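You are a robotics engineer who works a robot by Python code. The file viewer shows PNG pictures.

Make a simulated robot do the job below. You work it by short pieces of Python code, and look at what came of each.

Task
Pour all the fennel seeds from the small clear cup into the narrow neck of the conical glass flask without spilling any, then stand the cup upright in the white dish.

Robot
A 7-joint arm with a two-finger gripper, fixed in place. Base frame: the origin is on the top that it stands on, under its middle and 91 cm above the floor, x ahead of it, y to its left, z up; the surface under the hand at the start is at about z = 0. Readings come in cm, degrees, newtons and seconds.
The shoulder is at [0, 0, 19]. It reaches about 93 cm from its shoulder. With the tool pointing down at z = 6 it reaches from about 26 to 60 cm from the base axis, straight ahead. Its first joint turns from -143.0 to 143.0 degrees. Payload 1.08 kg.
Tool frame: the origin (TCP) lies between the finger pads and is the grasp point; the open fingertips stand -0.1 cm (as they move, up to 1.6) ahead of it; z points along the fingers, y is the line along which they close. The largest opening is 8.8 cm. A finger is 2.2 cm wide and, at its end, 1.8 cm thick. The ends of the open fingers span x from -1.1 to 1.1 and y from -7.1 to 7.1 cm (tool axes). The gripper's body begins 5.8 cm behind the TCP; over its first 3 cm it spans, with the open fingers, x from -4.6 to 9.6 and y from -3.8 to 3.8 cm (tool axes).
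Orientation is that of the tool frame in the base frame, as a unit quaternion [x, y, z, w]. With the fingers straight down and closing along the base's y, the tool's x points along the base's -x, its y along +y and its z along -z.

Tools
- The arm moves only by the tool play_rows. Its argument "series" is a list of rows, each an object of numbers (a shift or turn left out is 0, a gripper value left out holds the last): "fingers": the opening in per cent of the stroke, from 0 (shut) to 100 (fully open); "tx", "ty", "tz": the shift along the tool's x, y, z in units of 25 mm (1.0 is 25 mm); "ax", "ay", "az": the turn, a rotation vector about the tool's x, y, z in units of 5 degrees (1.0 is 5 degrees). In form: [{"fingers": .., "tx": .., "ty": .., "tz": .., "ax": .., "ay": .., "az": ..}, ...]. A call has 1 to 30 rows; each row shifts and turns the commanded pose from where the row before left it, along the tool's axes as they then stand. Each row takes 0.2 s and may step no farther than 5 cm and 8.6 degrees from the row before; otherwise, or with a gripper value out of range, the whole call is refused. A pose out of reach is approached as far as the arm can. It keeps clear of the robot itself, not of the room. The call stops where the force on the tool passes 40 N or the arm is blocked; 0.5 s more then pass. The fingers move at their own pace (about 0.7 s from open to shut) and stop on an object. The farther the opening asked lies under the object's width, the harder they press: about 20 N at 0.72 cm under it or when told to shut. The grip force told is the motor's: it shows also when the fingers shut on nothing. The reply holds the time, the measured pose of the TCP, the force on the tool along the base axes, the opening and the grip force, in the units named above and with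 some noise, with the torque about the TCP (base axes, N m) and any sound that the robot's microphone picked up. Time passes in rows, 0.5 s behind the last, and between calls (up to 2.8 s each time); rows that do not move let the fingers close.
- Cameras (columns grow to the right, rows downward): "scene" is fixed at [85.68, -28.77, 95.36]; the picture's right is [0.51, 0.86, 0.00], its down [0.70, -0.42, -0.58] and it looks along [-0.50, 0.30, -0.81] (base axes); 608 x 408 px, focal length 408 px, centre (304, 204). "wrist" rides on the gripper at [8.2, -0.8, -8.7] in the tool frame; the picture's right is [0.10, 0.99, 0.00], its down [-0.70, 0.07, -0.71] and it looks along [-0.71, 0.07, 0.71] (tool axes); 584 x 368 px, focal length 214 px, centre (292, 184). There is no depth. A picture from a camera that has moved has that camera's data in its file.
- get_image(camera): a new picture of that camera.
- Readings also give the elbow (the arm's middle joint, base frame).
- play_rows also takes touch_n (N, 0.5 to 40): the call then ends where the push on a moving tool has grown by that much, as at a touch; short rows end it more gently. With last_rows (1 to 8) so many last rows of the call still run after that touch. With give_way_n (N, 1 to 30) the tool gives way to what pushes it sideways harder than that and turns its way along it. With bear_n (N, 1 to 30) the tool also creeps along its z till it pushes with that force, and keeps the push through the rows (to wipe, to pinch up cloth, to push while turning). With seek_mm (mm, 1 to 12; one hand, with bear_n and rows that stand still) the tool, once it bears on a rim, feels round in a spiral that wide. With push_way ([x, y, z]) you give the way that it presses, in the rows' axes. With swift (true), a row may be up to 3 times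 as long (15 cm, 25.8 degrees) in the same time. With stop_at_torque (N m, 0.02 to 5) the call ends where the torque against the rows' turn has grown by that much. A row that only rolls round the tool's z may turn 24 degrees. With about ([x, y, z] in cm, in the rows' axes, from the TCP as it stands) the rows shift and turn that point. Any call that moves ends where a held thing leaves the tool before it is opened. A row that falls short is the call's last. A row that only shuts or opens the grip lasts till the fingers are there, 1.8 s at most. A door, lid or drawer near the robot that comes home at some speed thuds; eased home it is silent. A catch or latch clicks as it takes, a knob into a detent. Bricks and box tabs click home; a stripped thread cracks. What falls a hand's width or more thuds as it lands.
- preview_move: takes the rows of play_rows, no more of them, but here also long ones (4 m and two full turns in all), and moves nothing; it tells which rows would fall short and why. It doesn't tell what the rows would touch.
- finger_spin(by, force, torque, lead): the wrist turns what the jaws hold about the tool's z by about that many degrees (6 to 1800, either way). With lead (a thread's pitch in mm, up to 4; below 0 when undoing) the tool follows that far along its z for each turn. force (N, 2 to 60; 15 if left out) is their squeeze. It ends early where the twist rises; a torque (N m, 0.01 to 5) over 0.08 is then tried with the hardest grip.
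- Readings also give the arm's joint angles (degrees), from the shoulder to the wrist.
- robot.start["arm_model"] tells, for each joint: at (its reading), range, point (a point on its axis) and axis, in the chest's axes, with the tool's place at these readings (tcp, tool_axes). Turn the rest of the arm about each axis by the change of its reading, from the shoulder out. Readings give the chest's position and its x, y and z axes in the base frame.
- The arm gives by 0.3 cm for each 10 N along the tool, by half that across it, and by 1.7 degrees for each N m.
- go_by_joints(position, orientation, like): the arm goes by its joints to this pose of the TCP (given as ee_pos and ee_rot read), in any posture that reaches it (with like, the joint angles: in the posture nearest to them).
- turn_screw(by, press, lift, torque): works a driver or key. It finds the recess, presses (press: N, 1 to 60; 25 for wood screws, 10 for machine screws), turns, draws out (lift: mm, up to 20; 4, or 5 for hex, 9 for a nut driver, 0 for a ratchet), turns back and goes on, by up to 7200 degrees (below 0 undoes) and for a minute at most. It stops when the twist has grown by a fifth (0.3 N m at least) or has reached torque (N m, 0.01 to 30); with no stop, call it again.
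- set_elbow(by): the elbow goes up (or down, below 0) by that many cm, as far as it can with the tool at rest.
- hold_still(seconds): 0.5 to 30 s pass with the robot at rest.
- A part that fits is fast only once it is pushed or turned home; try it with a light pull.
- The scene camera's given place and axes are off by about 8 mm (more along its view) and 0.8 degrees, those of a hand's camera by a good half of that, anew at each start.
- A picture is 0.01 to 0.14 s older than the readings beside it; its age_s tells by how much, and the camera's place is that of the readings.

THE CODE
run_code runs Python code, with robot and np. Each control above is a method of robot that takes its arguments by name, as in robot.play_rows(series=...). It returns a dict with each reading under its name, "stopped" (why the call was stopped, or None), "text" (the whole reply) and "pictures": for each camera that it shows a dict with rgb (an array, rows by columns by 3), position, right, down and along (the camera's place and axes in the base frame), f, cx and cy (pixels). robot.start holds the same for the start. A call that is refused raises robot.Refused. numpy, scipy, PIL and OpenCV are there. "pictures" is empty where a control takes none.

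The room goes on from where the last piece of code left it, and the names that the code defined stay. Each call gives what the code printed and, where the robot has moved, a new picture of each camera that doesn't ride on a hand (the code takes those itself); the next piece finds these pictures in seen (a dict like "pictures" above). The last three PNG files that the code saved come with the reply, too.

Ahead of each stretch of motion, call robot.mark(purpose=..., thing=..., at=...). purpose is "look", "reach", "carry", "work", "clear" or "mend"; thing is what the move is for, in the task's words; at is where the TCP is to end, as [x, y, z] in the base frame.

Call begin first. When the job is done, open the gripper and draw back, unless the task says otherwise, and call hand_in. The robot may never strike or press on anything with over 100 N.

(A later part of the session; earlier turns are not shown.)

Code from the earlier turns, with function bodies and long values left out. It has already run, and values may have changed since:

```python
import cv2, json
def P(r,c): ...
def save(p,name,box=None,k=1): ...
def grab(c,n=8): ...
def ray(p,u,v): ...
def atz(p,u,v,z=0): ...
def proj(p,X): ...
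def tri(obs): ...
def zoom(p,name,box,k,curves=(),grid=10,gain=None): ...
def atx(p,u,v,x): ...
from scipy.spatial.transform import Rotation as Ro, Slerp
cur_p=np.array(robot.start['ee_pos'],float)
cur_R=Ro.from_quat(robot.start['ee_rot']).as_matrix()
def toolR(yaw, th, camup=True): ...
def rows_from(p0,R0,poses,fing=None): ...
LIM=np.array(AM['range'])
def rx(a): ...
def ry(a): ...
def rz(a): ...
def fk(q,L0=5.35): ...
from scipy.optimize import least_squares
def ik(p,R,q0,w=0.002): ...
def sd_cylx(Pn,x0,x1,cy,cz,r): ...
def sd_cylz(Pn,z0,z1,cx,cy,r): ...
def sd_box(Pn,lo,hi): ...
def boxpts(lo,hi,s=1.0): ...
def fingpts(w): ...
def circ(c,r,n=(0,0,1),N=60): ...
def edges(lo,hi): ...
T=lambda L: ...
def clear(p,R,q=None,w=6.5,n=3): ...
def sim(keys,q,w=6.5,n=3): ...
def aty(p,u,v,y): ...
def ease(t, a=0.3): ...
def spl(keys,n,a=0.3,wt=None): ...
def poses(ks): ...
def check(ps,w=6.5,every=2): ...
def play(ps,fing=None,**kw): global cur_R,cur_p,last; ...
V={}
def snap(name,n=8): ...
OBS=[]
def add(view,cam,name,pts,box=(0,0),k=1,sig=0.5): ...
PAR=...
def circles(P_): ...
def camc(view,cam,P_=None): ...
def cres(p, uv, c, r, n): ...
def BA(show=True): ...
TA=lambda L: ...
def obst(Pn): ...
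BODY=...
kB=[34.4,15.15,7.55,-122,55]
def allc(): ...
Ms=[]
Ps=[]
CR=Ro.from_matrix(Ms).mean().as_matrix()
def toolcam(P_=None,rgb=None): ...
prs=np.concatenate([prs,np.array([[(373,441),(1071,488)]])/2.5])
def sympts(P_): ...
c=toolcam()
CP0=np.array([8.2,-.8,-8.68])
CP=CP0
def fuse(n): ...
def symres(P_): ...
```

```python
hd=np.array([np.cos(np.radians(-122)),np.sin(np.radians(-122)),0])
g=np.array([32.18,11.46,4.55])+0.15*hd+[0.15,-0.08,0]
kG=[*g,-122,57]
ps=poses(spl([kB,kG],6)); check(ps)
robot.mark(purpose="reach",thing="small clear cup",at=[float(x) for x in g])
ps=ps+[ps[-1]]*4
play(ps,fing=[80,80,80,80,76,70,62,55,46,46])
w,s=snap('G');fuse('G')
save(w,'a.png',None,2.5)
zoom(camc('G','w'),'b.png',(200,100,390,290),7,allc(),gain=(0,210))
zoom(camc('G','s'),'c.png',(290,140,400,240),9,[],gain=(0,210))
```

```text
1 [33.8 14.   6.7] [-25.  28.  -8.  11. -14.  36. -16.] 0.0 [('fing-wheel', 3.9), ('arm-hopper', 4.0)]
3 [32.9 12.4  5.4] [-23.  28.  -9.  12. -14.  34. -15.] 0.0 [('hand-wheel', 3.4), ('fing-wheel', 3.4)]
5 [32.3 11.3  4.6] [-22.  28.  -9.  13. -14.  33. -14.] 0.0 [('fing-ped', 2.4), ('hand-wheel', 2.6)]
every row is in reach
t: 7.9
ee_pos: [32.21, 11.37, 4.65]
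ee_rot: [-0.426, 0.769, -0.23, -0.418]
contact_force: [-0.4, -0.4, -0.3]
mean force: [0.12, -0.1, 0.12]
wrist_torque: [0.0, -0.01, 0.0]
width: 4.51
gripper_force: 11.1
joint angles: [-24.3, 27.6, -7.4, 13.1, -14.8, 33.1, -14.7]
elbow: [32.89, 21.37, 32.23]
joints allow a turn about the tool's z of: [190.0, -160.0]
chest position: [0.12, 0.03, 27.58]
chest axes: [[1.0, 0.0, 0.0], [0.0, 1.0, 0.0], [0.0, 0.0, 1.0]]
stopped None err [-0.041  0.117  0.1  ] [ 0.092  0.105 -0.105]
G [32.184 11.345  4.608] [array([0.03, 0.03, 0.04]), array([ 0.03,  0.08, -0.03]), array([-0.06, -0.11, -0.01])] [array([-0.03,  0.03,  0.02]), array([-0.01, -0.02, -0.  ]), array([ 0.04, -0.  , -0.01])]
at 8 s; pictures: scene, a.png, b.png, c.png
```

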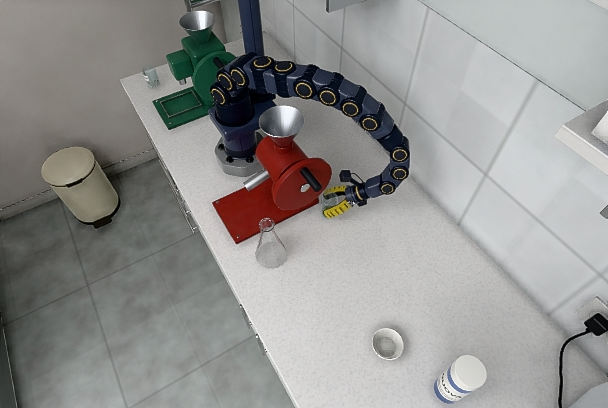

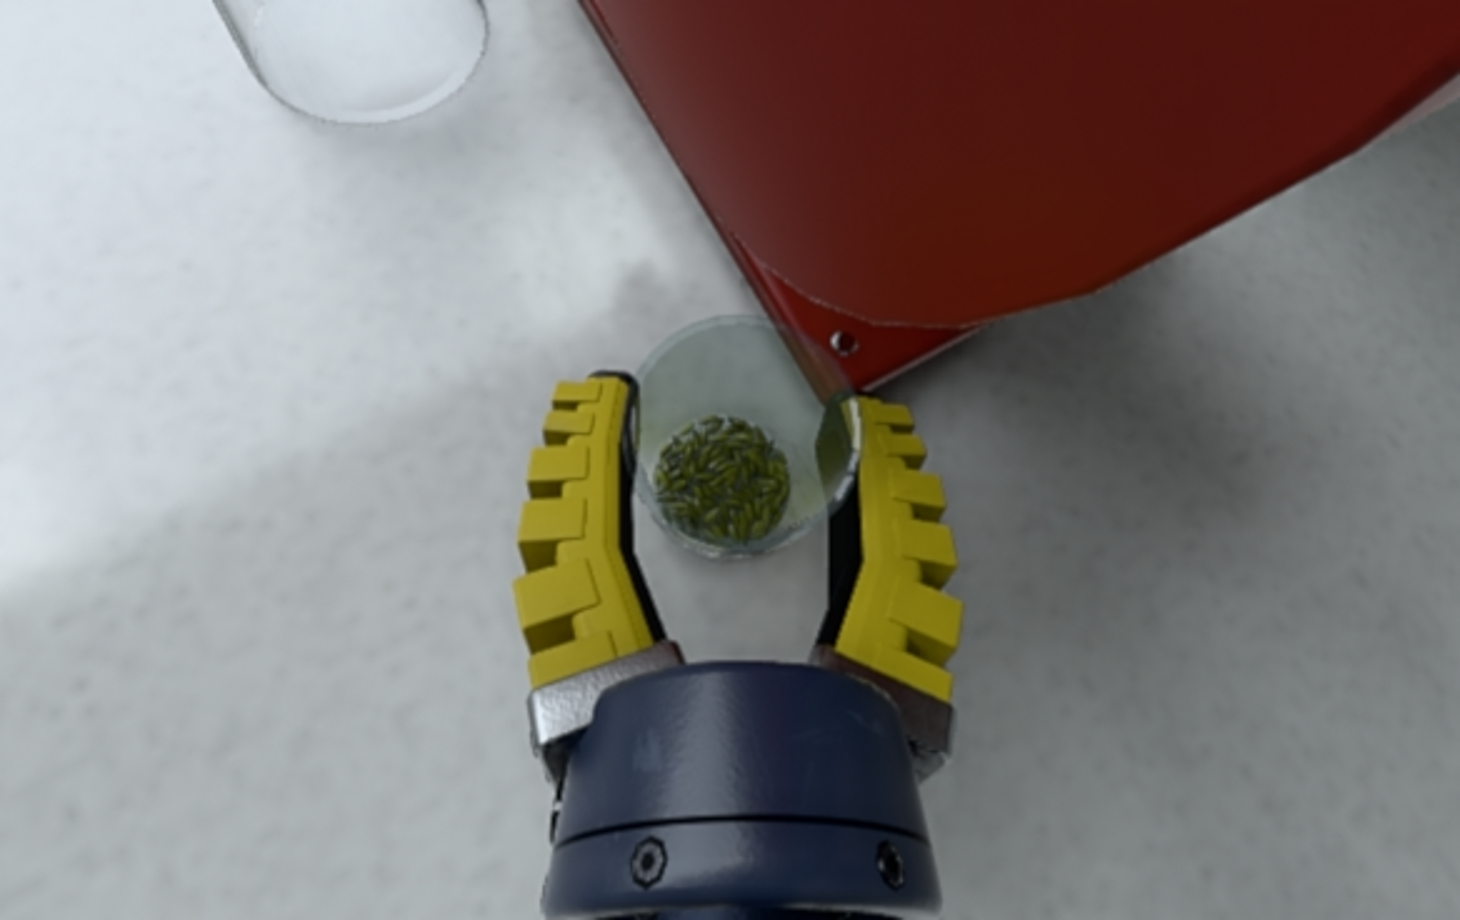

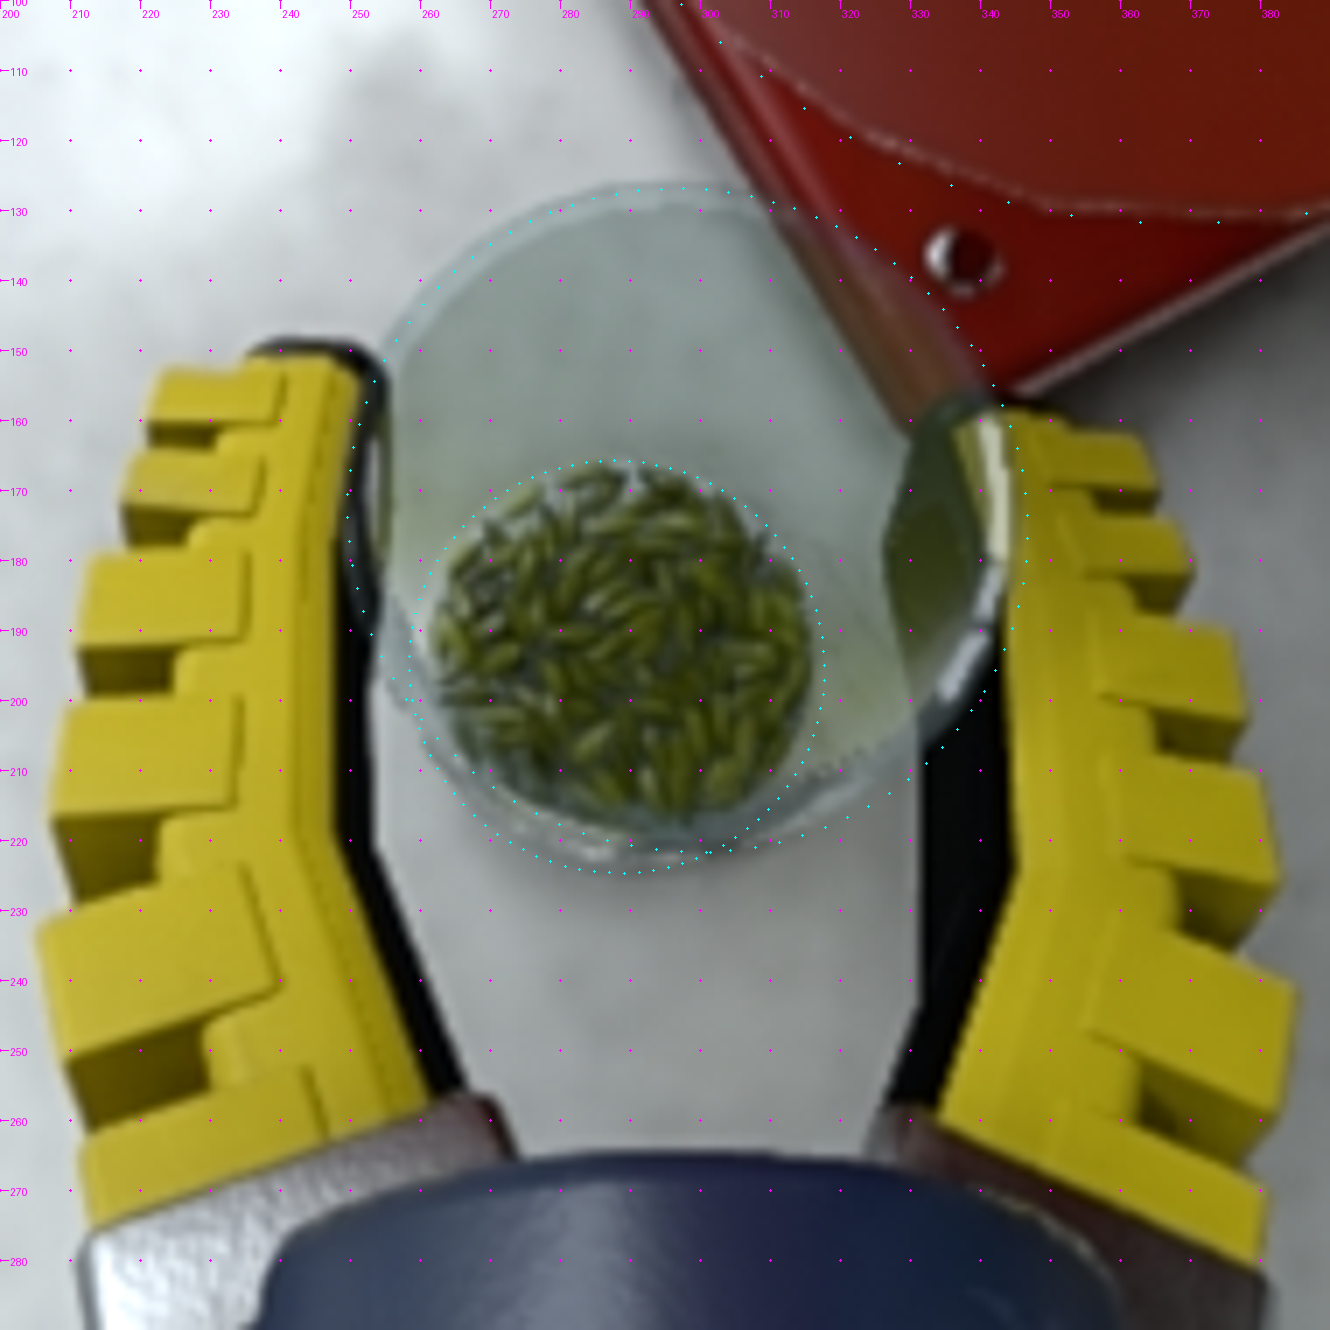

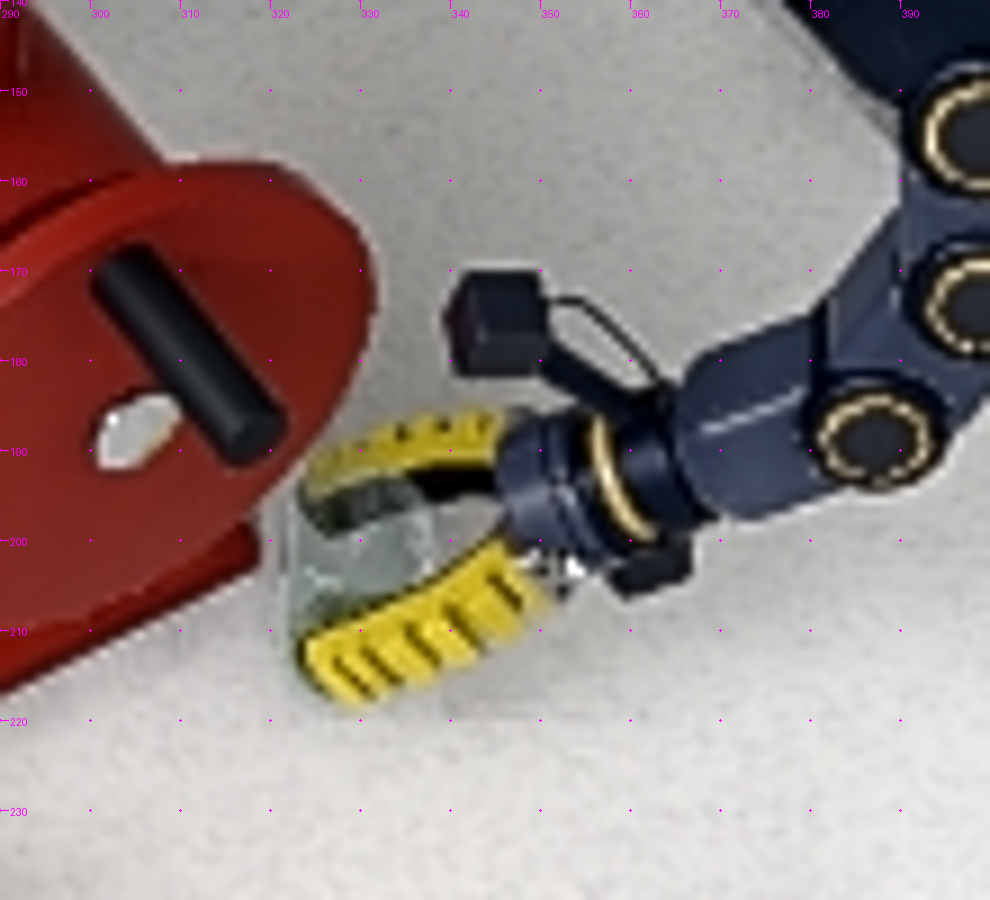

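```python
add('G','w','ct',[(660,180),(530,205),(430,278),(385,345),(358,500),(770,197),(1015,520),(985,660),(850,797),(720,840),(440,760)],(200,100),7,.6)
add('G','w','cb',[(610,872),(500,835)],(200,100),7,.8)
add('G','w','fb',[(275,97),(350,126),(420,112),(470,72),(488,25)],(0,0),2.5,.7)
BA()
G=V['G'];c=PAR['cup']
RIM=G['R'].T@(np.array([c[0],c[1],c[3]])-G['p']); AX=G['R'].T@np.array([0,0,1.]); RC=c[2]; HC=c[3]
print(RIM,AX)
def cuppts(): return np.vstack([circ(RIM-AX*t,RC,AX,24) for t in np.linspace(0,HC,8)])
def clear(p,R,q=None,w=4.6,n=3,cup=True):
    res={}
    for nm,L,rad in (('hand',BODY@R.T+p,0),('fing',fingpts(w)@R.T+p,0))+((('arm',fk(q)[2][2:],4.2),) if q is not None else ())+((('cup',cuppts()@R.T+p,0),) if cup else ()):
        for k,v in obst(L).items(): res[nm+'-'+k]=round(float(v.min()-rad),1)
    return sorted(res.items(),key=lambda t:t[1])[:n]
FL=PAR['fl'][[0,1,3]].copy()
def lip():
    f=np.cross(AX,[0,1,0]);f/=np.linalg.norm(f); f*=np.sign(f[2]); return RIM+f*RC
def pourpose(yaw,phi,back,up,lat=0):
    R=toolR(yaw,57-phi);h=np.array([np.cos(np.radians(yaw)),np.sin(np.radians(yaw)),0])
    return FL-h*back+[0,0,up]+lat*np.array([-h[1],h[0],0])-R@lip(),R
for yaw in (-120,-105,-90,-70,-50):
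    q=np.array([-10,10,20,24,-40,20,-60.]);print(yaw)
    for phi in range(60,140,5):
        p,R=pourpose(yaw,phi,.6,.6+max(0,90-phi)*.07);q,e=ik(p,R,q)
        if phi in(60,90,110,125,135): print(phi,q.round(0),round(e,2),clear(p,R,q,cup=False))
```

```text
0 s fm_mid rms 0.28; 0 s fb rms 0.97; 0 s ct rms 0.27; 0 s cb rms 0.35; 0 s dr rms 0.19; 0 s df rms 0.16; 0 s wh rms 0.95; 0 s he rms 0.31; 0 w fm_in rms 0.08; 0 w fb rms 0.82; 0 w ct rms 0.76; 0 w dr rms 0.36; 0 w he rms 0.45; A w fb rms 0.69; A w he rms 0.55; A w wh rms 0.76; A w ct rms 0.23; A w cb rms 0.2; A w dr rms 0.36; A w df rms 0.82; B w ct rms 0.33; B w cb rms 0.37; B w wh rms 0.73; B w fb rms 0.53; G w ct rms 1.08; G w cb rms 0.4; G w fb rms 0.7; 
wt [-0.154  0.021 -0.793] +- [0.03 0.17 0.16]
wr [0.08  0.147 0.568] +- [0.18 0.14 0.1 ]
st [ 0.104 -0.193 -0.925] +- [0.42 0.47 0.74]
sr [ 0.293 -0.027  0.859] +- [0.25 0.23 0.21]
cup [32.261 11.544  2.377  6.95   2.417] +- [0.09 0.15 0.03 0.12 0.04]
fl [35.412 -9.179  4.15  14.357  1.599  1.832  1.95 ] +- [0.1  0.07 0.05 0.19 0.02 0.06 0.3 ]
dish [71.015  1.688  2.679  3.471  0.327  2.265] +- [0.31 0.13 0.16 0.03 0.16 0.06]
wh [30.251  4.502 14.393  8.54 ] +- [0.11 0.14 0.16 0.09]
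he [37.036  4.403 21.139  1.104] +- [0.1  0.11 0.16 0.05]
z0 [0.015] +- [0.05]
v0 [ 0.001 -0.01  -0.038  0.064 -0.005 -0.034] +- [0.05 0.05 0.06 0.1  0.1  0.11]
vA [-0.025 -0.023  0.039  0.009  0.029  0.101] +- [0.05 0.05 0.05 0.09 0.09 0.11]
vB [-0.033  0.007 -0.005 -0.041 -0.046 -0.077] +- [0.04 0.04 0.04 0.1  0.11 0.12]
vG [ 0.026  0.024 -0.011 -0.005 -0.019 -0.075] +- [0.04 0.04 0.04 0.1  0.11 0.11]
[ 1.848  0.046 -1.453] [ 0.838  0.002 -0.546]
-120
60 [ -1.   9.  19.  27. -44.  16. -46.] 0.0 [('fing-wheel', 2.4), ('fing-flask', 2.5), ('fing-body', 4.6)]
90 [ 14.   9.  34.  28. -42.  13. -75.] 0.0 [('fing-flask', 1.9), ('fing-wheel', 2.4), ('fing-body', 4.5)]
110 [  23.   12.   36.   28.  -14.   15. -111.] 0.0 [('fing-flask', 2.2), ('fing-wheel', 2.4), ('fing-body', 4.6)]
125 [  26.   15.   36.   26.    5.   19. -133.] 0.0 [('fing-wheel', 2.4), ('fing-flask', 2.5), ('hand-flask', 4.6)]
135 [  26.   17.   36.   25.   15.   23. -143.] 0.0 [('fing-wheel', 2.4), ('fing-flask', 2.6), ('hand-flask', 4.2)]
-105
60 [ -1.   9.  21.  28. -48.  16. -58.] 0.0 [('fing-wheel', 1.6), ('fing-flask', 2.5), ('fing-body', 3.5)]
90 [  8.  10.  35.  26. -36.  17. -93.] 0.0 [('fing-wheel', 1.6), ('fing-flask', 1.9), ('fing-body', 3.5)]
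110 [  12.   13.   36.   23.  -11.   22. -120.] 0.0 [('fing-wheel', 1.7), ('fing-flask', 2.2), ('fing-body', 4.1)]
125 [  13.   16.   36.   20.    5.   27. -135.] 0.0 [('fing-wheel', 2.2), ('fing-flask', 2.5), ('hand-flask', 4.6)]
135 [  12.   19.   36.   19.   14.   31. -143.] 0.0 [('fing-wheel', 2.5), ('fing-flask', 2.6), ('hand-flask', 4.2)]
-90
60 [ -1.   8.  22.  28. -51.  16. -71.] 0.0 [('fing-wheel', 0.6), ('fing-flask', 2.5), ('fing-body', 3.1)]
90 [   2.   10.   34.   23.  -31.   21. -109.] 0.0 [('fing-wheel', 0.8), ('fing-flask', 1.9), ('fing-body', 3.4)]
110 [   1.   14.   36.   18.  -10.   28. -130.] 0.0 [('fing-wheel', 1.9), ('fing-flask', 2.2), ('fing-body', 4.3)]
125 [   3.   19.   34.   15.    7.   34. -141.] 0.0 [('fing-flask', 2.5), ('fing-wheel', 2.9), ('hand-flask', 4.6)]
135 [   6.   22.   31.   14.   19.   38. -146.] 0.0 [('fing-flask', 2.6), ('fing-wheel', 3.5), ('hand-flask', 4.2)]
-70
60 [ -0.   8.  23.  29. -55.  17. -89.] 0.0 [('fing-wheel', 1.9), ('fing-flask', 2.5), ('hand-wheel', 3.1)]
90 [  -3.   12.   31.   20.  -27.   25. -128.] 0.0 [('fing-flask', 1.9), ('fing-wheel', 2.2), ('fing-body', 4.6)]
110 [  -2.   18.   29.   15.   -4.   34. -145.] 0.0 [('fing-flask', 2.2), ('fing-wheel', 3.2), ('hand-flask', 5.2)]
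125 [  11.   23.   20.   13.   16.   39. -151.] 0.0 [('fing-flask', 2.5), ('fing-wheel', 4.3), ('hand-flask', 4.6)]
135 [  43.   24.   -4.   14.   42.   39. -151.] 1.11 [('fing-flask', 2.6), ('hand-flask', 4.2), ('fing-wheel', 4.9)]
-50
60 [   1.    7.   24.   29.  -58.   18. -108.] 0.0 [('fing-flask', 2.5), ('fing-wheel', 3.0), ('hand-wheel', 3.1)]
90 [  -7.   13.   29.   19.  -27.   28. -145.] 0.0 [('fing-flask', 1.9), ('fing-wheel', 3.2), ('fing-body', 5.7)]
110 [  -3.   20.   23.   12.   -4.   38. -159.] 0.0 [('fing-flask', 2.2), ('fing-wheel', 4.2), ('hand-flask', 5.2)]
125 [  32.   23.   -2.   14.   26.   39. -159.] 2.0 [('fing-flask', 2.5), ('hand-flask', 4.6), ('fing-wheel', 5.1)]
135 [  34.   23.   -2.   14.   29.   39. -159.] 4.7 [('fing-flask', 2.6), ('hand-flask', 4.2), ('arm-flask', 4.8)]
at 8 s; pictures: none, as the robot has not moved
```

```python
def ikm(p,R,q0):
    mid=LIM.mean(1);hw=(LIM[:,1]-LIM[:,0])/2
    def f(q):
        a,B,_=fk(q); return np.r_[a-p,20*Ro.from_matrix(B@R.T).as_rotvec(),0.1*((q-mid)/hw)**3]
    r=least_squares(f,np.clip(q0,LIM[:,0]+.01,LIM[:,1]-.01),bounds=(LIM[:,0],LIM[:,1]),max_nfev=300)
    return r.x,np.linalg.norm(r.fun[:6])
for yaw in (-150,-135,-122,-110,-75):
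    q=np.array([-10,10,20,24,-40,20,-60.]);print(yaw)
    for phi in (60,75,90,100,110,120,130,140):
        p,R=pourpose(yaw,phi,.6,.6+max(0,90-phi)*.07);q,e=ikm(p,R,q)
        if phi in(60,90,110,130,140): print(phi,q.round(0),round(e,2),clear(p,R,q,cup=False,n=4))
    ps=[(np.array([39,10.5,8.]),toolR(-120,50)),(np.array([44.5,3,13.5]),toolR((yaw-122)/2,33)),(np.array([42,-4,20.5]),toolR(yaw,10))]+[pourpose(yaw,phi,.6,.6+max(0,90-phi)*.07) for phi in (60,75,90,100,110,120,130,140)]
    print(robot.preview_move(series=rows_from(cur_p,cur_R,ps))['text'])
```

```text
-150
60 [  4.  10.  12.  27. -28.  14. -26.] 0.0 [('fing-flask', 2.5), ('fing-wheel', 5.1), ('fing-handle', 6.3), ('hand-wheel', 6.7)]
90 [ 24.   9.  19.  33. -10.   2. -66.] 0.0 [('fing-flask', 1.9), ('fing-wheel', 3.9), ('hand-wheel', 4.9), ('hand-flask', 6.1)]
110 [ 40.  11.   7.  36. -78. -14.  -0.] 0.0 [('fing-flask', 2.2), ('fing-wheel', 3.3), ('hand-wheel', 4.8), ('hand-flask', 5.2)]
130 [ 51.  16.  11.  36. -90. -19. -14.] 0.0 [('fing-flask', 2.5), ('fing-wheel', 2.9), ('hand-flask', 4.4), ('hand-wheel', 4.9)]
140 [ 54.  19.  13.  35. -99. -22. -17.] 0.0 [('fing-flask', 2.7), ('fing-wheel', 2.8), ('hand-flask', 4.0), ('hand-wheel', 4.9)]
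every row is in reach
-135
60 [  3.  10.  12.  27. -29.  14. -40.] 0.0 [('fing-flask', 2.5), ('fing-wheel', 3.7), ('fing-body', 5.4), ('hand-wheel', 6.0)]
90 [ 23.  10.  19.  32.  -1.   6. -89.] 0.0 [('fing-flask', 1.9), ('fing-wheel', 3.2), ('fing-body', 5.3), ('hand-wheel', 5.4)]
110 [  35.   12.   26.   33.   25.    8. -134.] 0.0 [('fing-flask', 2.2), ('fing-wheel', 3.0), ('hand-flask', 5.2), ('fing-body', 5.3)]
130 [  42.   16.   27.   32.   39.   15. -160.] 0.0 [('fing-flask', 2.5), ('fing-wheel', 2.9), ('hand-flask', 4.4), ('fing-body', 5.2)]
140 [  43.   19.   26.   31.   42.   19. -167.] 0.0 [('fing-flask', 2.7), ('fing-wheel', 2.8), ('hand-flask', 4.0), ('fing-body', 5.2)]
every row is in reach
-122
60 [  3.  10.  13.  27. -30.  14. -51.] 0.0 [('fing-flask', 2.5), ('fing-wheel', 2.6), ('fing-body', 4.7), ('hand-wheel', 5.5)]
90 [  21.   10.   20.   30.   -0.   10. -100.] 0.0 [('fing-flask', 1.9), ('fing-wheel', 2.5), ('fing-body', 4.6), ('hand-wheel', 5.7)]
110 [  31.   13.   23.   29.   20.   14. -132.] 0.0 [('fing-flask', 2.2), ('fing-wheel', 2.5), ('fing-body', 4.7), ('hand-flask', 5.2)]
130 [  36.   17.   24.   28.   32.   20. -152.] 0.0 [('fing-wheel', 2.4), ('fing-flask', 2.5), ('hand-flask', 4.4), ('fing-body', 4.8)]
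140 [  37.   20.   24.   26.   37.   25. -158.] 0.0 [('fing-wheel', 2.5), ('fing-flask', 2.7), ('hand-flask', 4.0), ('fing-body', 4.9)]
every row is in reach
-110
60 [  3.   9.  14.  28. -32.  14. -62.] 0.0 [('fing-wheel', 1.9), ('fing-flask', 2.5), ('fing-body', 3.8), ('hand-wheel', 4.8)]
90 [  19.   11.   20.   28.   -1.   13. -109.] 0.0 [('fing-wheel', 1.9), ('fing-flask', 1.9), ('fing-body', 3.9), ('hand-wheel', 5.9)]
110 [  27.   14.   22.   27.   16.   18. -133.] 0.0 [('fing-wheel', 2.0), ('fing-flask', 2.2), ('fing-body', 4.2), ('hand-flask', 5.2)]
130 [  31.   18.   22.   24.   29.   25. -148.] 0.0 [('fing-wheel', 2.3), ('fing-flask', 2.5), ('hand-flask', 4.4), ('fing-body', 4.8)]
140 [  32.   21.   21.   23.   34.   29. -154.] 0.0 [('fing-wheel', 2.5), ('fing-flask', 2.7), ('hand-flask', 4.0), ('fing-body', 5.0)]
every row is in reach
-75
60 [  3.   8.  16.  29. -40.  15. -92.] 0.0 [('fing-wheel', 1.5), ('fing-flask', 2.5), ('hand-wheel', 3.2), ('fing-body', 4.0)]
90 [  11.   13.   19.   23.   -7.   22. -132.] 0.0 [('fing-wheel', 1.8), ('fing-flask', 1.9), ('fing-body', 4.3), ('fing-ped', 5.4)]
110 [  17.   18.   16.   19.   12.   30. -146.] 0.0 [('fing-flask', 2.2), ('fing-wheel', 2.9), ('hand-flask', 5.2), ('fing-body', 5.4)]
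130 [  42.   23.   -3.   15.   41.   37. -151.] 0.0 [('fing-flask', 2.5), ('fing-wheel', 4.3), ('hand-flask', 4.4), ('arm-flask', 6.5)]
140 [  47.   25.   -5.   15.   47.   39. -150.] 1.25 [('fing-flask', 2.7), ('hand-flask', 4.0), ('fing-wheel', 4.8), ('arm-flask', 5.8)]
would fall short: row 11 (row 11: joint 6 at its end (1 is at the shoulder); short by 0.3 cm and 4.0 degrees; no clear posture reaches the last pose from here; it does with the tool turned by [0.0, -2.0, -15.0] degrees about the base axes)
at 8 s; pictures: scene
```

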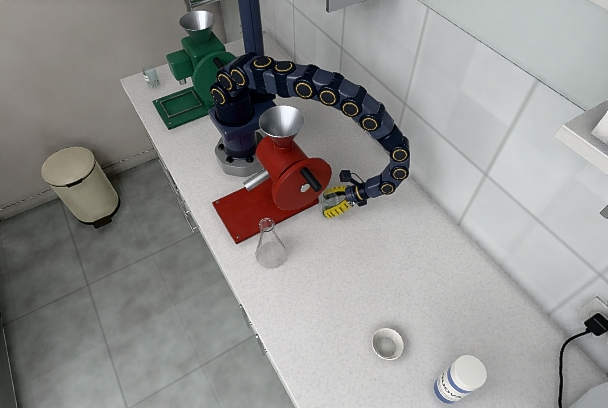

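```python
YAW=-115
pC,RCc=pourpose(YAW,65,2.2,2.8); print(pC)
kC=[*pC,YAW,57-65]
ks=spl([kG,[38.5,10.5,8.2,-120,49],[43.5,3,14,-117,31],[41.3,-3.8,19,-115,8],kC],22,a=.25)
ps=poses(ks); check(ps,4.6,1)
```

```text
[37.668 -4.451 18.128]
0 [32.5 11.3  4.7] [-24.  28.  -7.  13. -15.  33. -15.] 0.0 [('cup-table', 0.1), ('cup-wheel', 0.8)]
1 [33.3 11.2  5.1] [-24.  28.  -7.  13. -16.  33. -16.] 0.0 [('cup-table', 0.4), ('cup-wheel', 1.1)]
2 [34.4 11.2  5.6] [-23.  27.  -7.  12. -17.  34. -17.] 0.0 [('cup-table', 1.0), ('cup-wheel', 1.9)]
3 [35.8 11.   6.4] [-23.  27.  -7.  12. -17.  34. -19.] 0.0 [('cup-table', 1.7), ('fing-wheel', 2.3)]
4 [37.3 10.8  7.3] [-22.  27.  -7.  11. -18.  34. -21.] 0.0 [('fing-wheel', 2.5), ('cup-table', 2.5)]
5 [38.5 10.5  8.2] [-21.  26.  -7.  11. -18.  34. -23.] 0.0 [('fing-wheel', 3.3), ('cup-table', 3.3)]
6 [39.6  9.9  9.2] [-20.  25.  -6.  11. -18.  33. -25.] 0.0 [('cup-table', 4.2), ('fing-wheel', 4.4)]
7 [40.8  8.9 10.1] [-18.  25.  -6.  12. -18.  32. -28.] 0.0 [('hand-handle', 4.0), ('cup-table', 5.1)]
8 [41.8  7.5 11.1] [-16.  24.  -6.  13. -18.  31. -30.] 0.0 [('hand-handle', 3.9), ('arm-hopper', 6.0)]
9 [42.7  6.  12. ] [-14.  22.  -6.  14. -18.  30. -33.] 0.0 [('hand-handle', 4.5), ('arm-hopper', 6.6)]
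10 [43.3  4.5 13. ] [-12.  21.  -6.  15. -17.  28. -36.] 0.0 [('hand-handle', 5.1), ('fing-handle', 5.1)]
11 [43.5  3.1 13.9] [-10.  20.  -5.  16. -16.  27. -38.] 0.0 [('fing-handle', 3.9), ('hand-handle', 4.1)]
12 [43.4  1.7 15. ] [ -8.  18.  -5.  17. -15.  25. -42.] 0.0 [('fing-handle', 3.0), ('hand-handle', 3.6)]
13 [43.1  0.1 16.3] [ -7.  17.  -4.  19. -15.  23. -45.] 0.0 [('fing-handle', 2.5), ('hand-handle', 3.2)]
14 [42.7 -1.4 17.5] [ -5.  15.  -2.  20. -14.  22. -49.] 0.0 [('fing-handle', 2.8), ('hand-handle', 3.6)]
15 [42.2 -2.7 18.4] [ -3.  14.  -1.  21. -13.  20. -54.] 0.0 [('fing-handle', 3.1), ('hand-handle', 4.0)]
16 [41.5 -3.6 19. ] [ -1.  13.   1.  23. -13.  19. -58.] 0.0 [('fing-handle', 3.8), ('hand-handle', 4.7)]
17 [40.7 -4.  19. ] [  1.  12.   3.  24. -12.  17. -61.] 0.0 [('fing-handle', 4.3), ('cup-flask', 4.9)]
18 [39.6 -4.3 18.8] [  3.  11.   5.  25. -12.  15. -65.] 0.0 [('cup-flask', 4.0), ('fing-flask', 4.4)]
19 [38.6 -4.4 18.5] [  4.  10.   7.  27. -12.  14. -68.] 0.0 [('cup-flask', 3.3), ('fing-wheel', 3.6)]
20 [37.9 -4.4 18.2] [  6.  10.   8.  28. -12.  13. -70.] 0.0 [('cup-flask', 2.8), ('fing-wheel', 2.9)]
21 [37.7 -4.5 18.1] [  6.  10.   9.  28. -12.  13. -71.] 0.0 [('cup-flask', 2.6), ('fing-wheel', 2.7)]
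every row is in reach
at 8 s; pictures: scene
```

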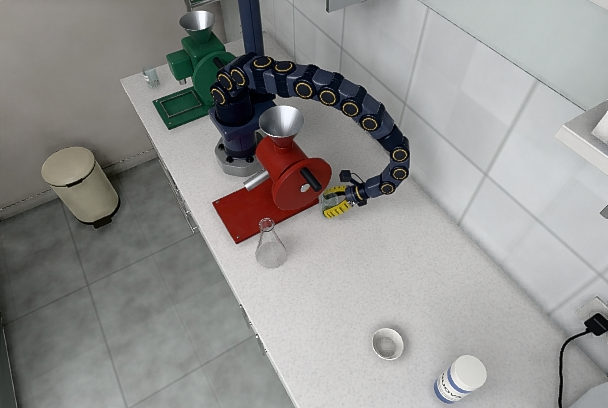

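```python
ks=spl([kG,[33.2,11.35,5.5,-122,56.5],[38.8,10.5,8.5,-120,49],[44.2,3,14,-117,31],[41.8,-3.8,19,-115,8],kC],22,a=.25)
ps=poses(ks)
for p,R in ps[:4]: print(p,clear(p,R))
robot.mark(purpose="carry",thing="small clear cup with the fennel seeds",at=[float(x) for x in pC])
play(ps)
w,s=snap('C');fuse('C')
def cupc(n): 
    v=V[n]; return [circ(RIM,RC,AX,90)@v['R'].T+v['p'],circ(RIM-AX*HC,RC,AX,60)@v['R'].T+v['p']]
def flc(): C=circles(PAR); return [circ(*C[k],N=70) for k in ('fm_in','fm_out','fb')]
save(w,'a.png',None,2.5)
zoom(camc('C','w'),'b.png',(200,0,390,240),6,cupc('C')+flc(),gain=(0,210))
zoom(camc('C','s'),'c.png',(220,150,350,280),8,[],gain=(0,210))
```

```text
[32.437 11.282  4.757] [('cup-table', 0.1), ('cup-wheel', 0.7), ('cup-plate', 1.7)]
[32.995 11.344  5.328] [('cup-table', 0.7), ('cup-wheel', 0.8), ('cup-plate', 2.3)]
[33.99  11.325  6.032] [('cup-table', 1.4), ('cup-wheel', 1.5), ('fing-wheel', 2.1)]
[35.445 11.186  6.789] [('fing-wheel', 2.1), ('cup-table', 2.1), ('cup-wheel', 2.8)]
t: 12.9
ee_pos: [37.57, -4.48, 18.05]
ee_rot: [-0.537, 0.841, 0.038, 0.056]
contact_force: [-0.1, 0.0, -0.7]
wrist_torque: [0.0, -0.02, 0.01]
width: 4.51
gripper_force: 11.0
joint angles: [3.2, 9.3, 14.1, 27.7, -26.4, 13.4, -62.0]
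elbow: [24.64, -9.37, 53.21]
joints allow a turn about the tool's z of: [280.0, -130.0]
chest position: [0.12, 0.03, 27.58]
chest axes: [[1.0, 0.0, 0.0], [0.0, 1.0, 0.0], [0.0, 0.0, 1.0]]
stopped None err [-0.098 -0.029 -0.078] [-0.129  0.298  0.134]
C [37.553 -4.411 18.093] [array([ 0.02, -0.07, -0.04]), array([-0.03,  0.05, -0.05]), array([0.02, 0.02, 0.09])] [array([-0.11,  0.11,  0.03]), array([ 0.  ,  0.08, -0.02]), array([ 0.1 , -0.19, -0.01])]
at 13 s; pictures: scene, a.png, b.png, c.png
```

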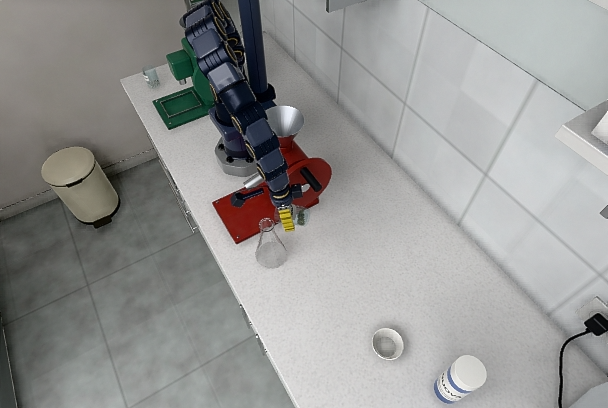

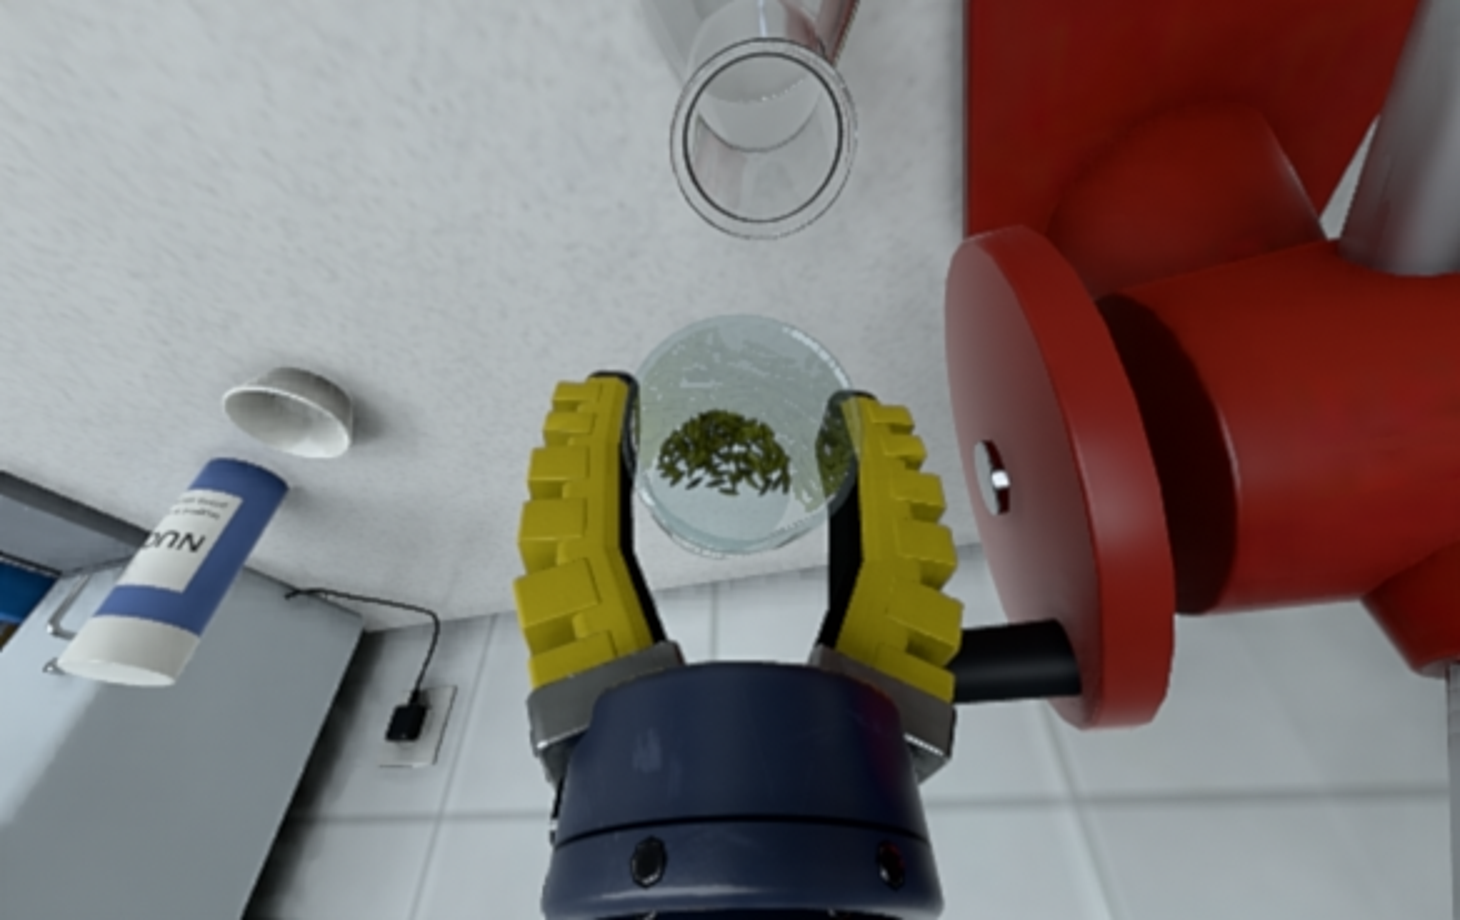

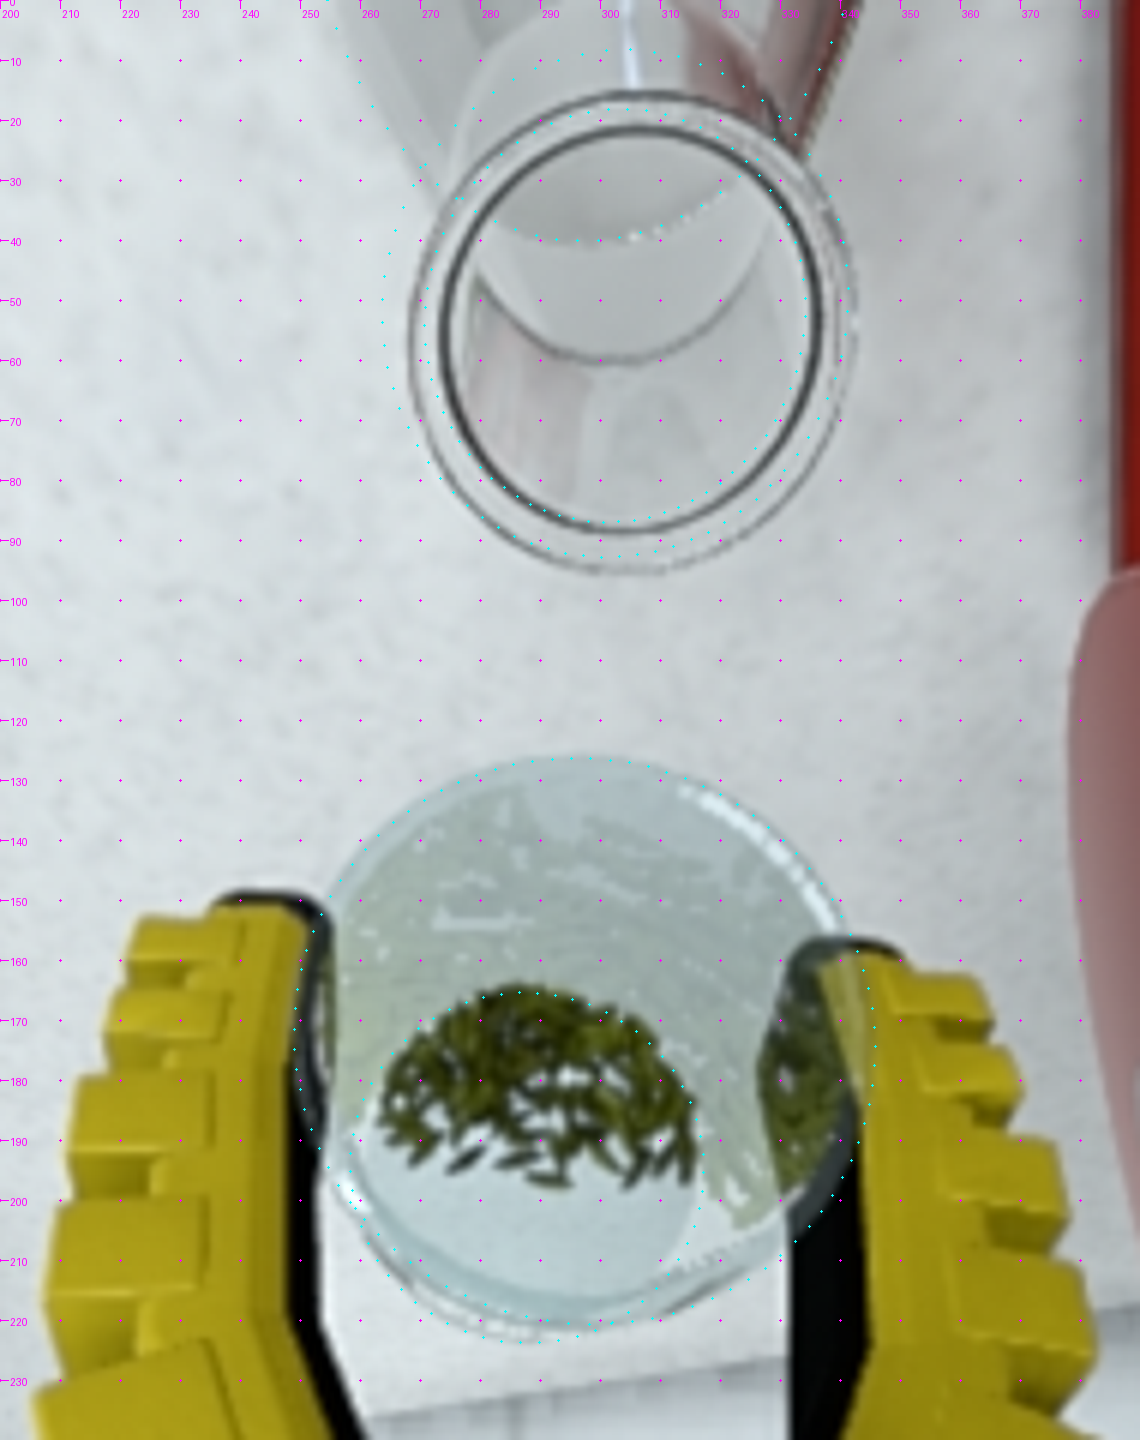

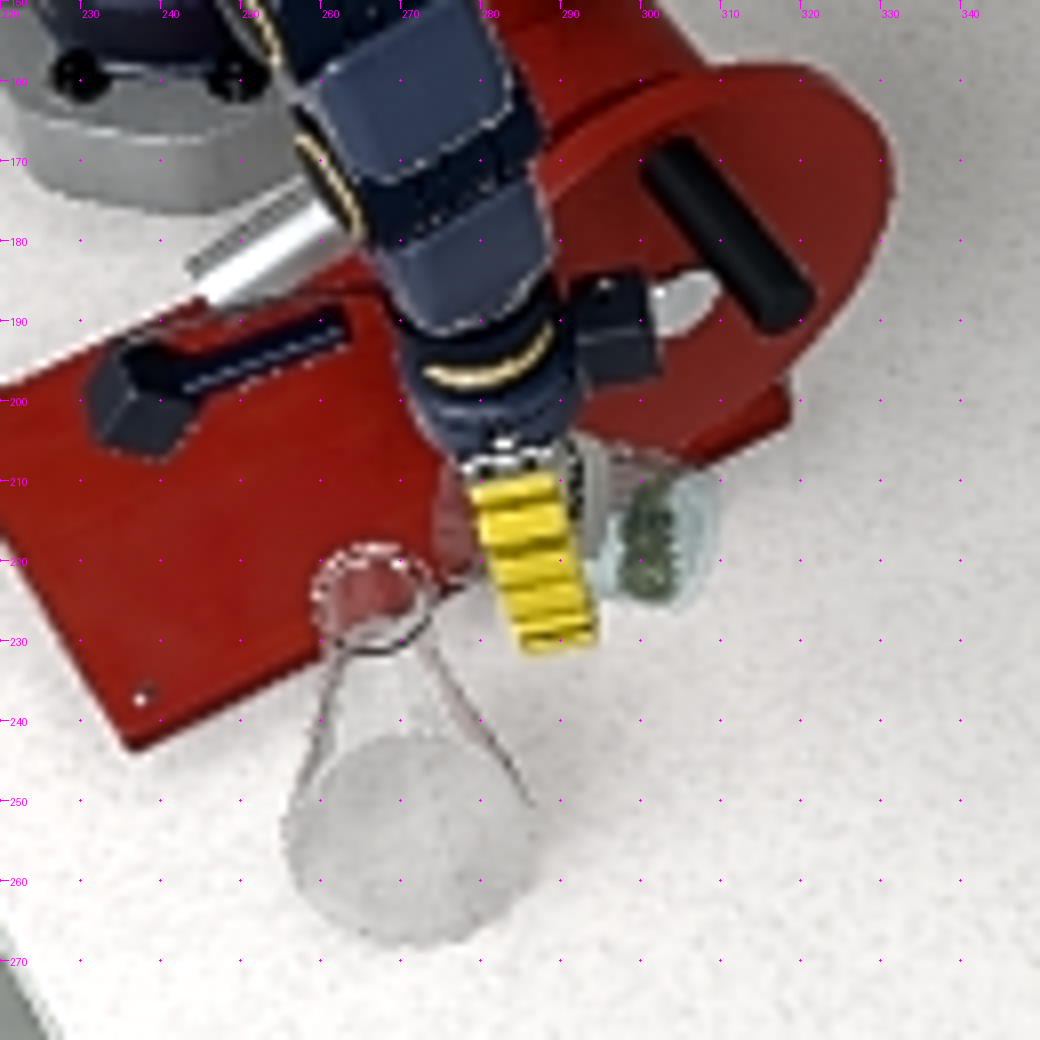

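```python
from scipy.ndimage import map_coordinates, gaussian_filter
def darkline(p,pts,span=2.0,N=24,ang=None):
    (cx,cy),(a,b),th=cv2.fitEllipse(np.array(pts,np.float32)); g=gaussian_filter(p['rgb'].mean(2),.5); th=np.radians(th);out=[]
    M=np.array([[np.cos(th),-np.sin(th)],[np.sin(th),np.cos(th)]])
    for t in np.linspace(0,2*np.pi,N,endpoint=False):
        x=np.array([cx,cy])+M@[a/2*np.cos(t),b/2*np.sin(t)]; n=M@[np.cos(t)/a,np.sin(t)/b];n/=np.linalg.norm(n)
        s=np.linspace(-span,span,81);L=x+np.outer(s,n);v=map_coordinates(g,[L[:,1]-.5,L[:,0]-.5],order=3);i=v.argmin()
        if 0<i<80: out.append(L[i])
    return np.array(out)
WC=V['C']['w']
inn=darkline(WC,np.array([(640,128),(443,340),(620,532),(820,320),(500,190),(770,185),(490,470),(765,465)])/6+[200,0])
out=darkline(WC,np.array([(640,92),(409,340),(625,572),(857,320),(470,175),(800,160),(470,505),(790,500)])/6+[200,0])
in0=darkline(V['0']['w'],np.array([(205,65),(125,165),(215,277),(297,178),(150,92),(270,100),(155,245),(275,245)])/7+[240,0],1.5,12)
TOR=[('C','w',inn,.4),('C','w',out,.4),('0','w',in0,.4),('0','w',np.array([[215/7+240,297/7]]),.5)]
OBS[:]=[o for o in OBS if o[2]!='fm_in']
PAR['tor']=np.array([1.75,.16])
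def torres(P_,det=False):
    f=P_['fl'];C=circ([f[0],f[1],f[3]],P_['tor'][0],N=720);res=[]
    for v,c,uv,sg in TOR:
        p=camc(v,c,P_);D=np.array([ray(p,*x) for x in uv]);X=C-p['position'];al=D@X.T
        d=np.sqrt(np.maximum((X*X).sum(1)-al**2,0));i=d.argmin(1);j=np.arange(len(uv))
        e=(d[j,i]-P_['tor'][1])/al[j,i]*p['f'];res.append(e/sg)
        if det: print(v,c,np.sqrt((e**2).mean()).round(2),e.mean().round(2))
    return np.concatenate(res)
zoom(WC,'a.png',(80,135,155,195),14,gain=(40,230))
add('C','w','fb',[(520,230),(600,245),(690,215)],(200,0),6,1.5)
add('C','w','wh',[(945,310),(960,430),(990,570),(1060,710),(1030,345),(1075,500)],(0,0),2.5,2)
EXTRA=[lambda P_:[(P_['fl'][6]-P_['tor'].sum())/.01,(P_['fl'][4]-P_['tor'][0]+P_['tor'][1])/.01],symres,torres]
PAR['fl'][:4]=[35.25,-9.1,4.15,14.1]
BA(); torres(PAR,True)
zoom(camc('C','w'),'b.png',(230,0,370,240),6,cupc('C')+flc(),gain=(60,220))
```

```text
0 s fm_mid rms 0.34; 0 s fb rms 0.94; 0 s ct rms 0.28; 0 s cb rms 0.43; 0 s dr rms 0.2; 0 s df rms 0.16; 0 s wh rms 0.98; 0 s he rms 0.25; 0 w fb rms 0.98; 0 w ct rms 0.62; 0 w dr rms 0.34; 0 w he rms 0.37; A w fb rms 0.64; A w he rms 0.44; A w wh rms 0.96; A w ct rms 0.23; A w cb rms 0.22; A w dr rms 0.36; A w df rms 0.82; B w ct rms 0.32; B w cb rms 0.33; B w wh rms 0.8; B w fb rms 0.58; G w ct rms 1.08; G w cb rms 0.47; G w fb rms 0.72; C w fb rms 0.61; C w wh rms 2.11; 
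wt [-0.173 -0.042 -0.798] +- [0.03 0.12 0.11]
wr [0.047 0.231 0.591] +- [0.15 0.13 0.09]
st [ 0.148 -0.361 -0.646] +- [0.41 0.45 0.57]
sr [ 0.249 -0.045  0.949] +- [0.25 0.23 0.2 ]
cup [32.232 11.538  2.363  7.024  2.396] +- [0.06 0.1  0.03 0.11 0.04]
fl [35.331 -9.12   4.126 14.457  1.574  1.83   1.856] +- [0.06 0.06 0.04 0.13 0.02 0.06 0.02]
dish [70.853  1.699  2.717  3.46   0.347  2.261] +- [0.21 0.12 0.15 0.03 0.16 0.05]
wh [30.283  4.616 14.476  8.432] +- [0.08 0.11 0.12 0.08]
he [36.996  4.415 21.115  1.07 ] +- [0.07 0.08 0.12 0.04]
z0 [0.033] +- [0.05]
v0 [ 0.011 -0.016 -0.033  0.105 -0.014 -0.005] +- [0.05 0.05 0.05 0.11 0.1  0.1 ]
vA [-0.028 -0.019  0.069  0.001  0.038  0.139] +- [0.05 0.05 0.06 0.09 0.09 0.11]
vB [-0.02   0.003  0.002 -0.06  -0.01  -0.054] +- [0.04 0.04 0.04 0.11 0.1  0.11]
vG [ 0.051  0.038 -0.008 -0.025  0.015 -0.057] +- [0.04 0.04 0.04 0.1  0.11 0.11]
tor [1.715 0.141] +- [0.02 0.  ]
vC [-0.034 -0.006 -0.03   0.004 -0.031 -0.022] +- [0.05 0.05 0.05 0.11 0.12 0.12]
C w 0.37 0.01
C w 0.51 0.02
0 w 0.09 -0.03
0 w 0.4 0.4
at 13 s; pictures: a.png, b.png
```

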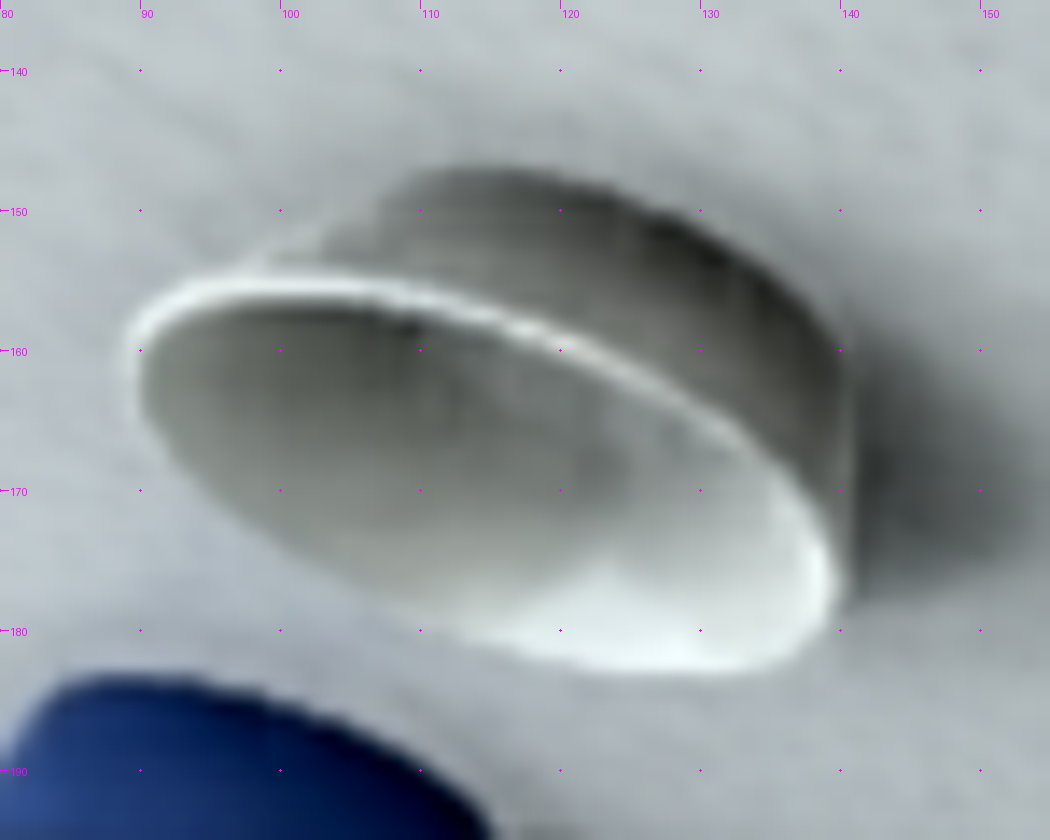

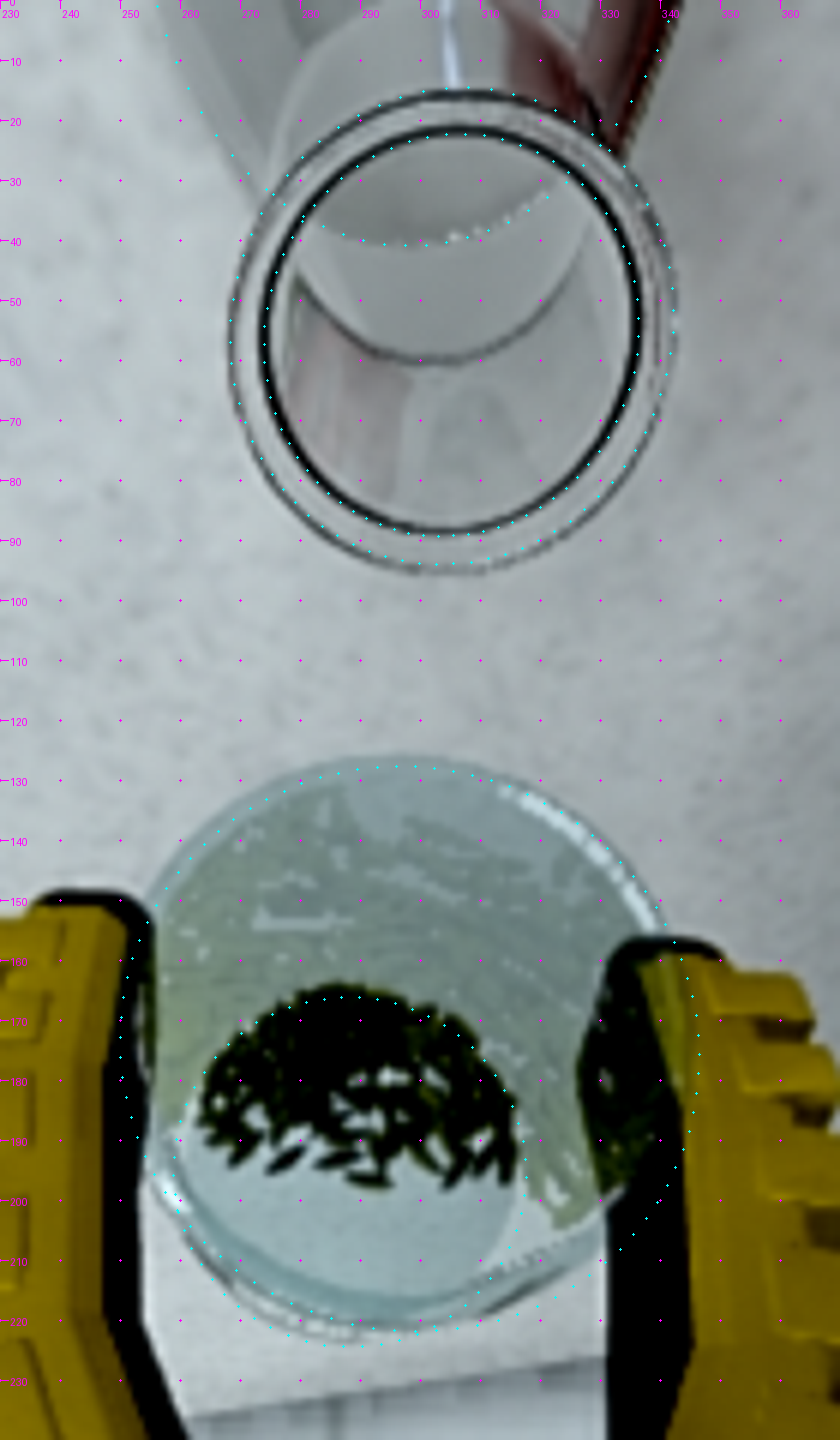

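```python
add('C','w','dr',[(133,350),(200,292),(320,287),(480,315),(640,375),(780,475),(833,585),(780,658),(660,668),(480,635)],(80,135),14)
zoom(WC,'a.png',(240,115,355,235),12,gain=(120,215))
zoom(WC,'b.png',(240,115,355,235),12,gain=(0,120))
```

```text
at 13 s; pictures: a.png, b.png
```

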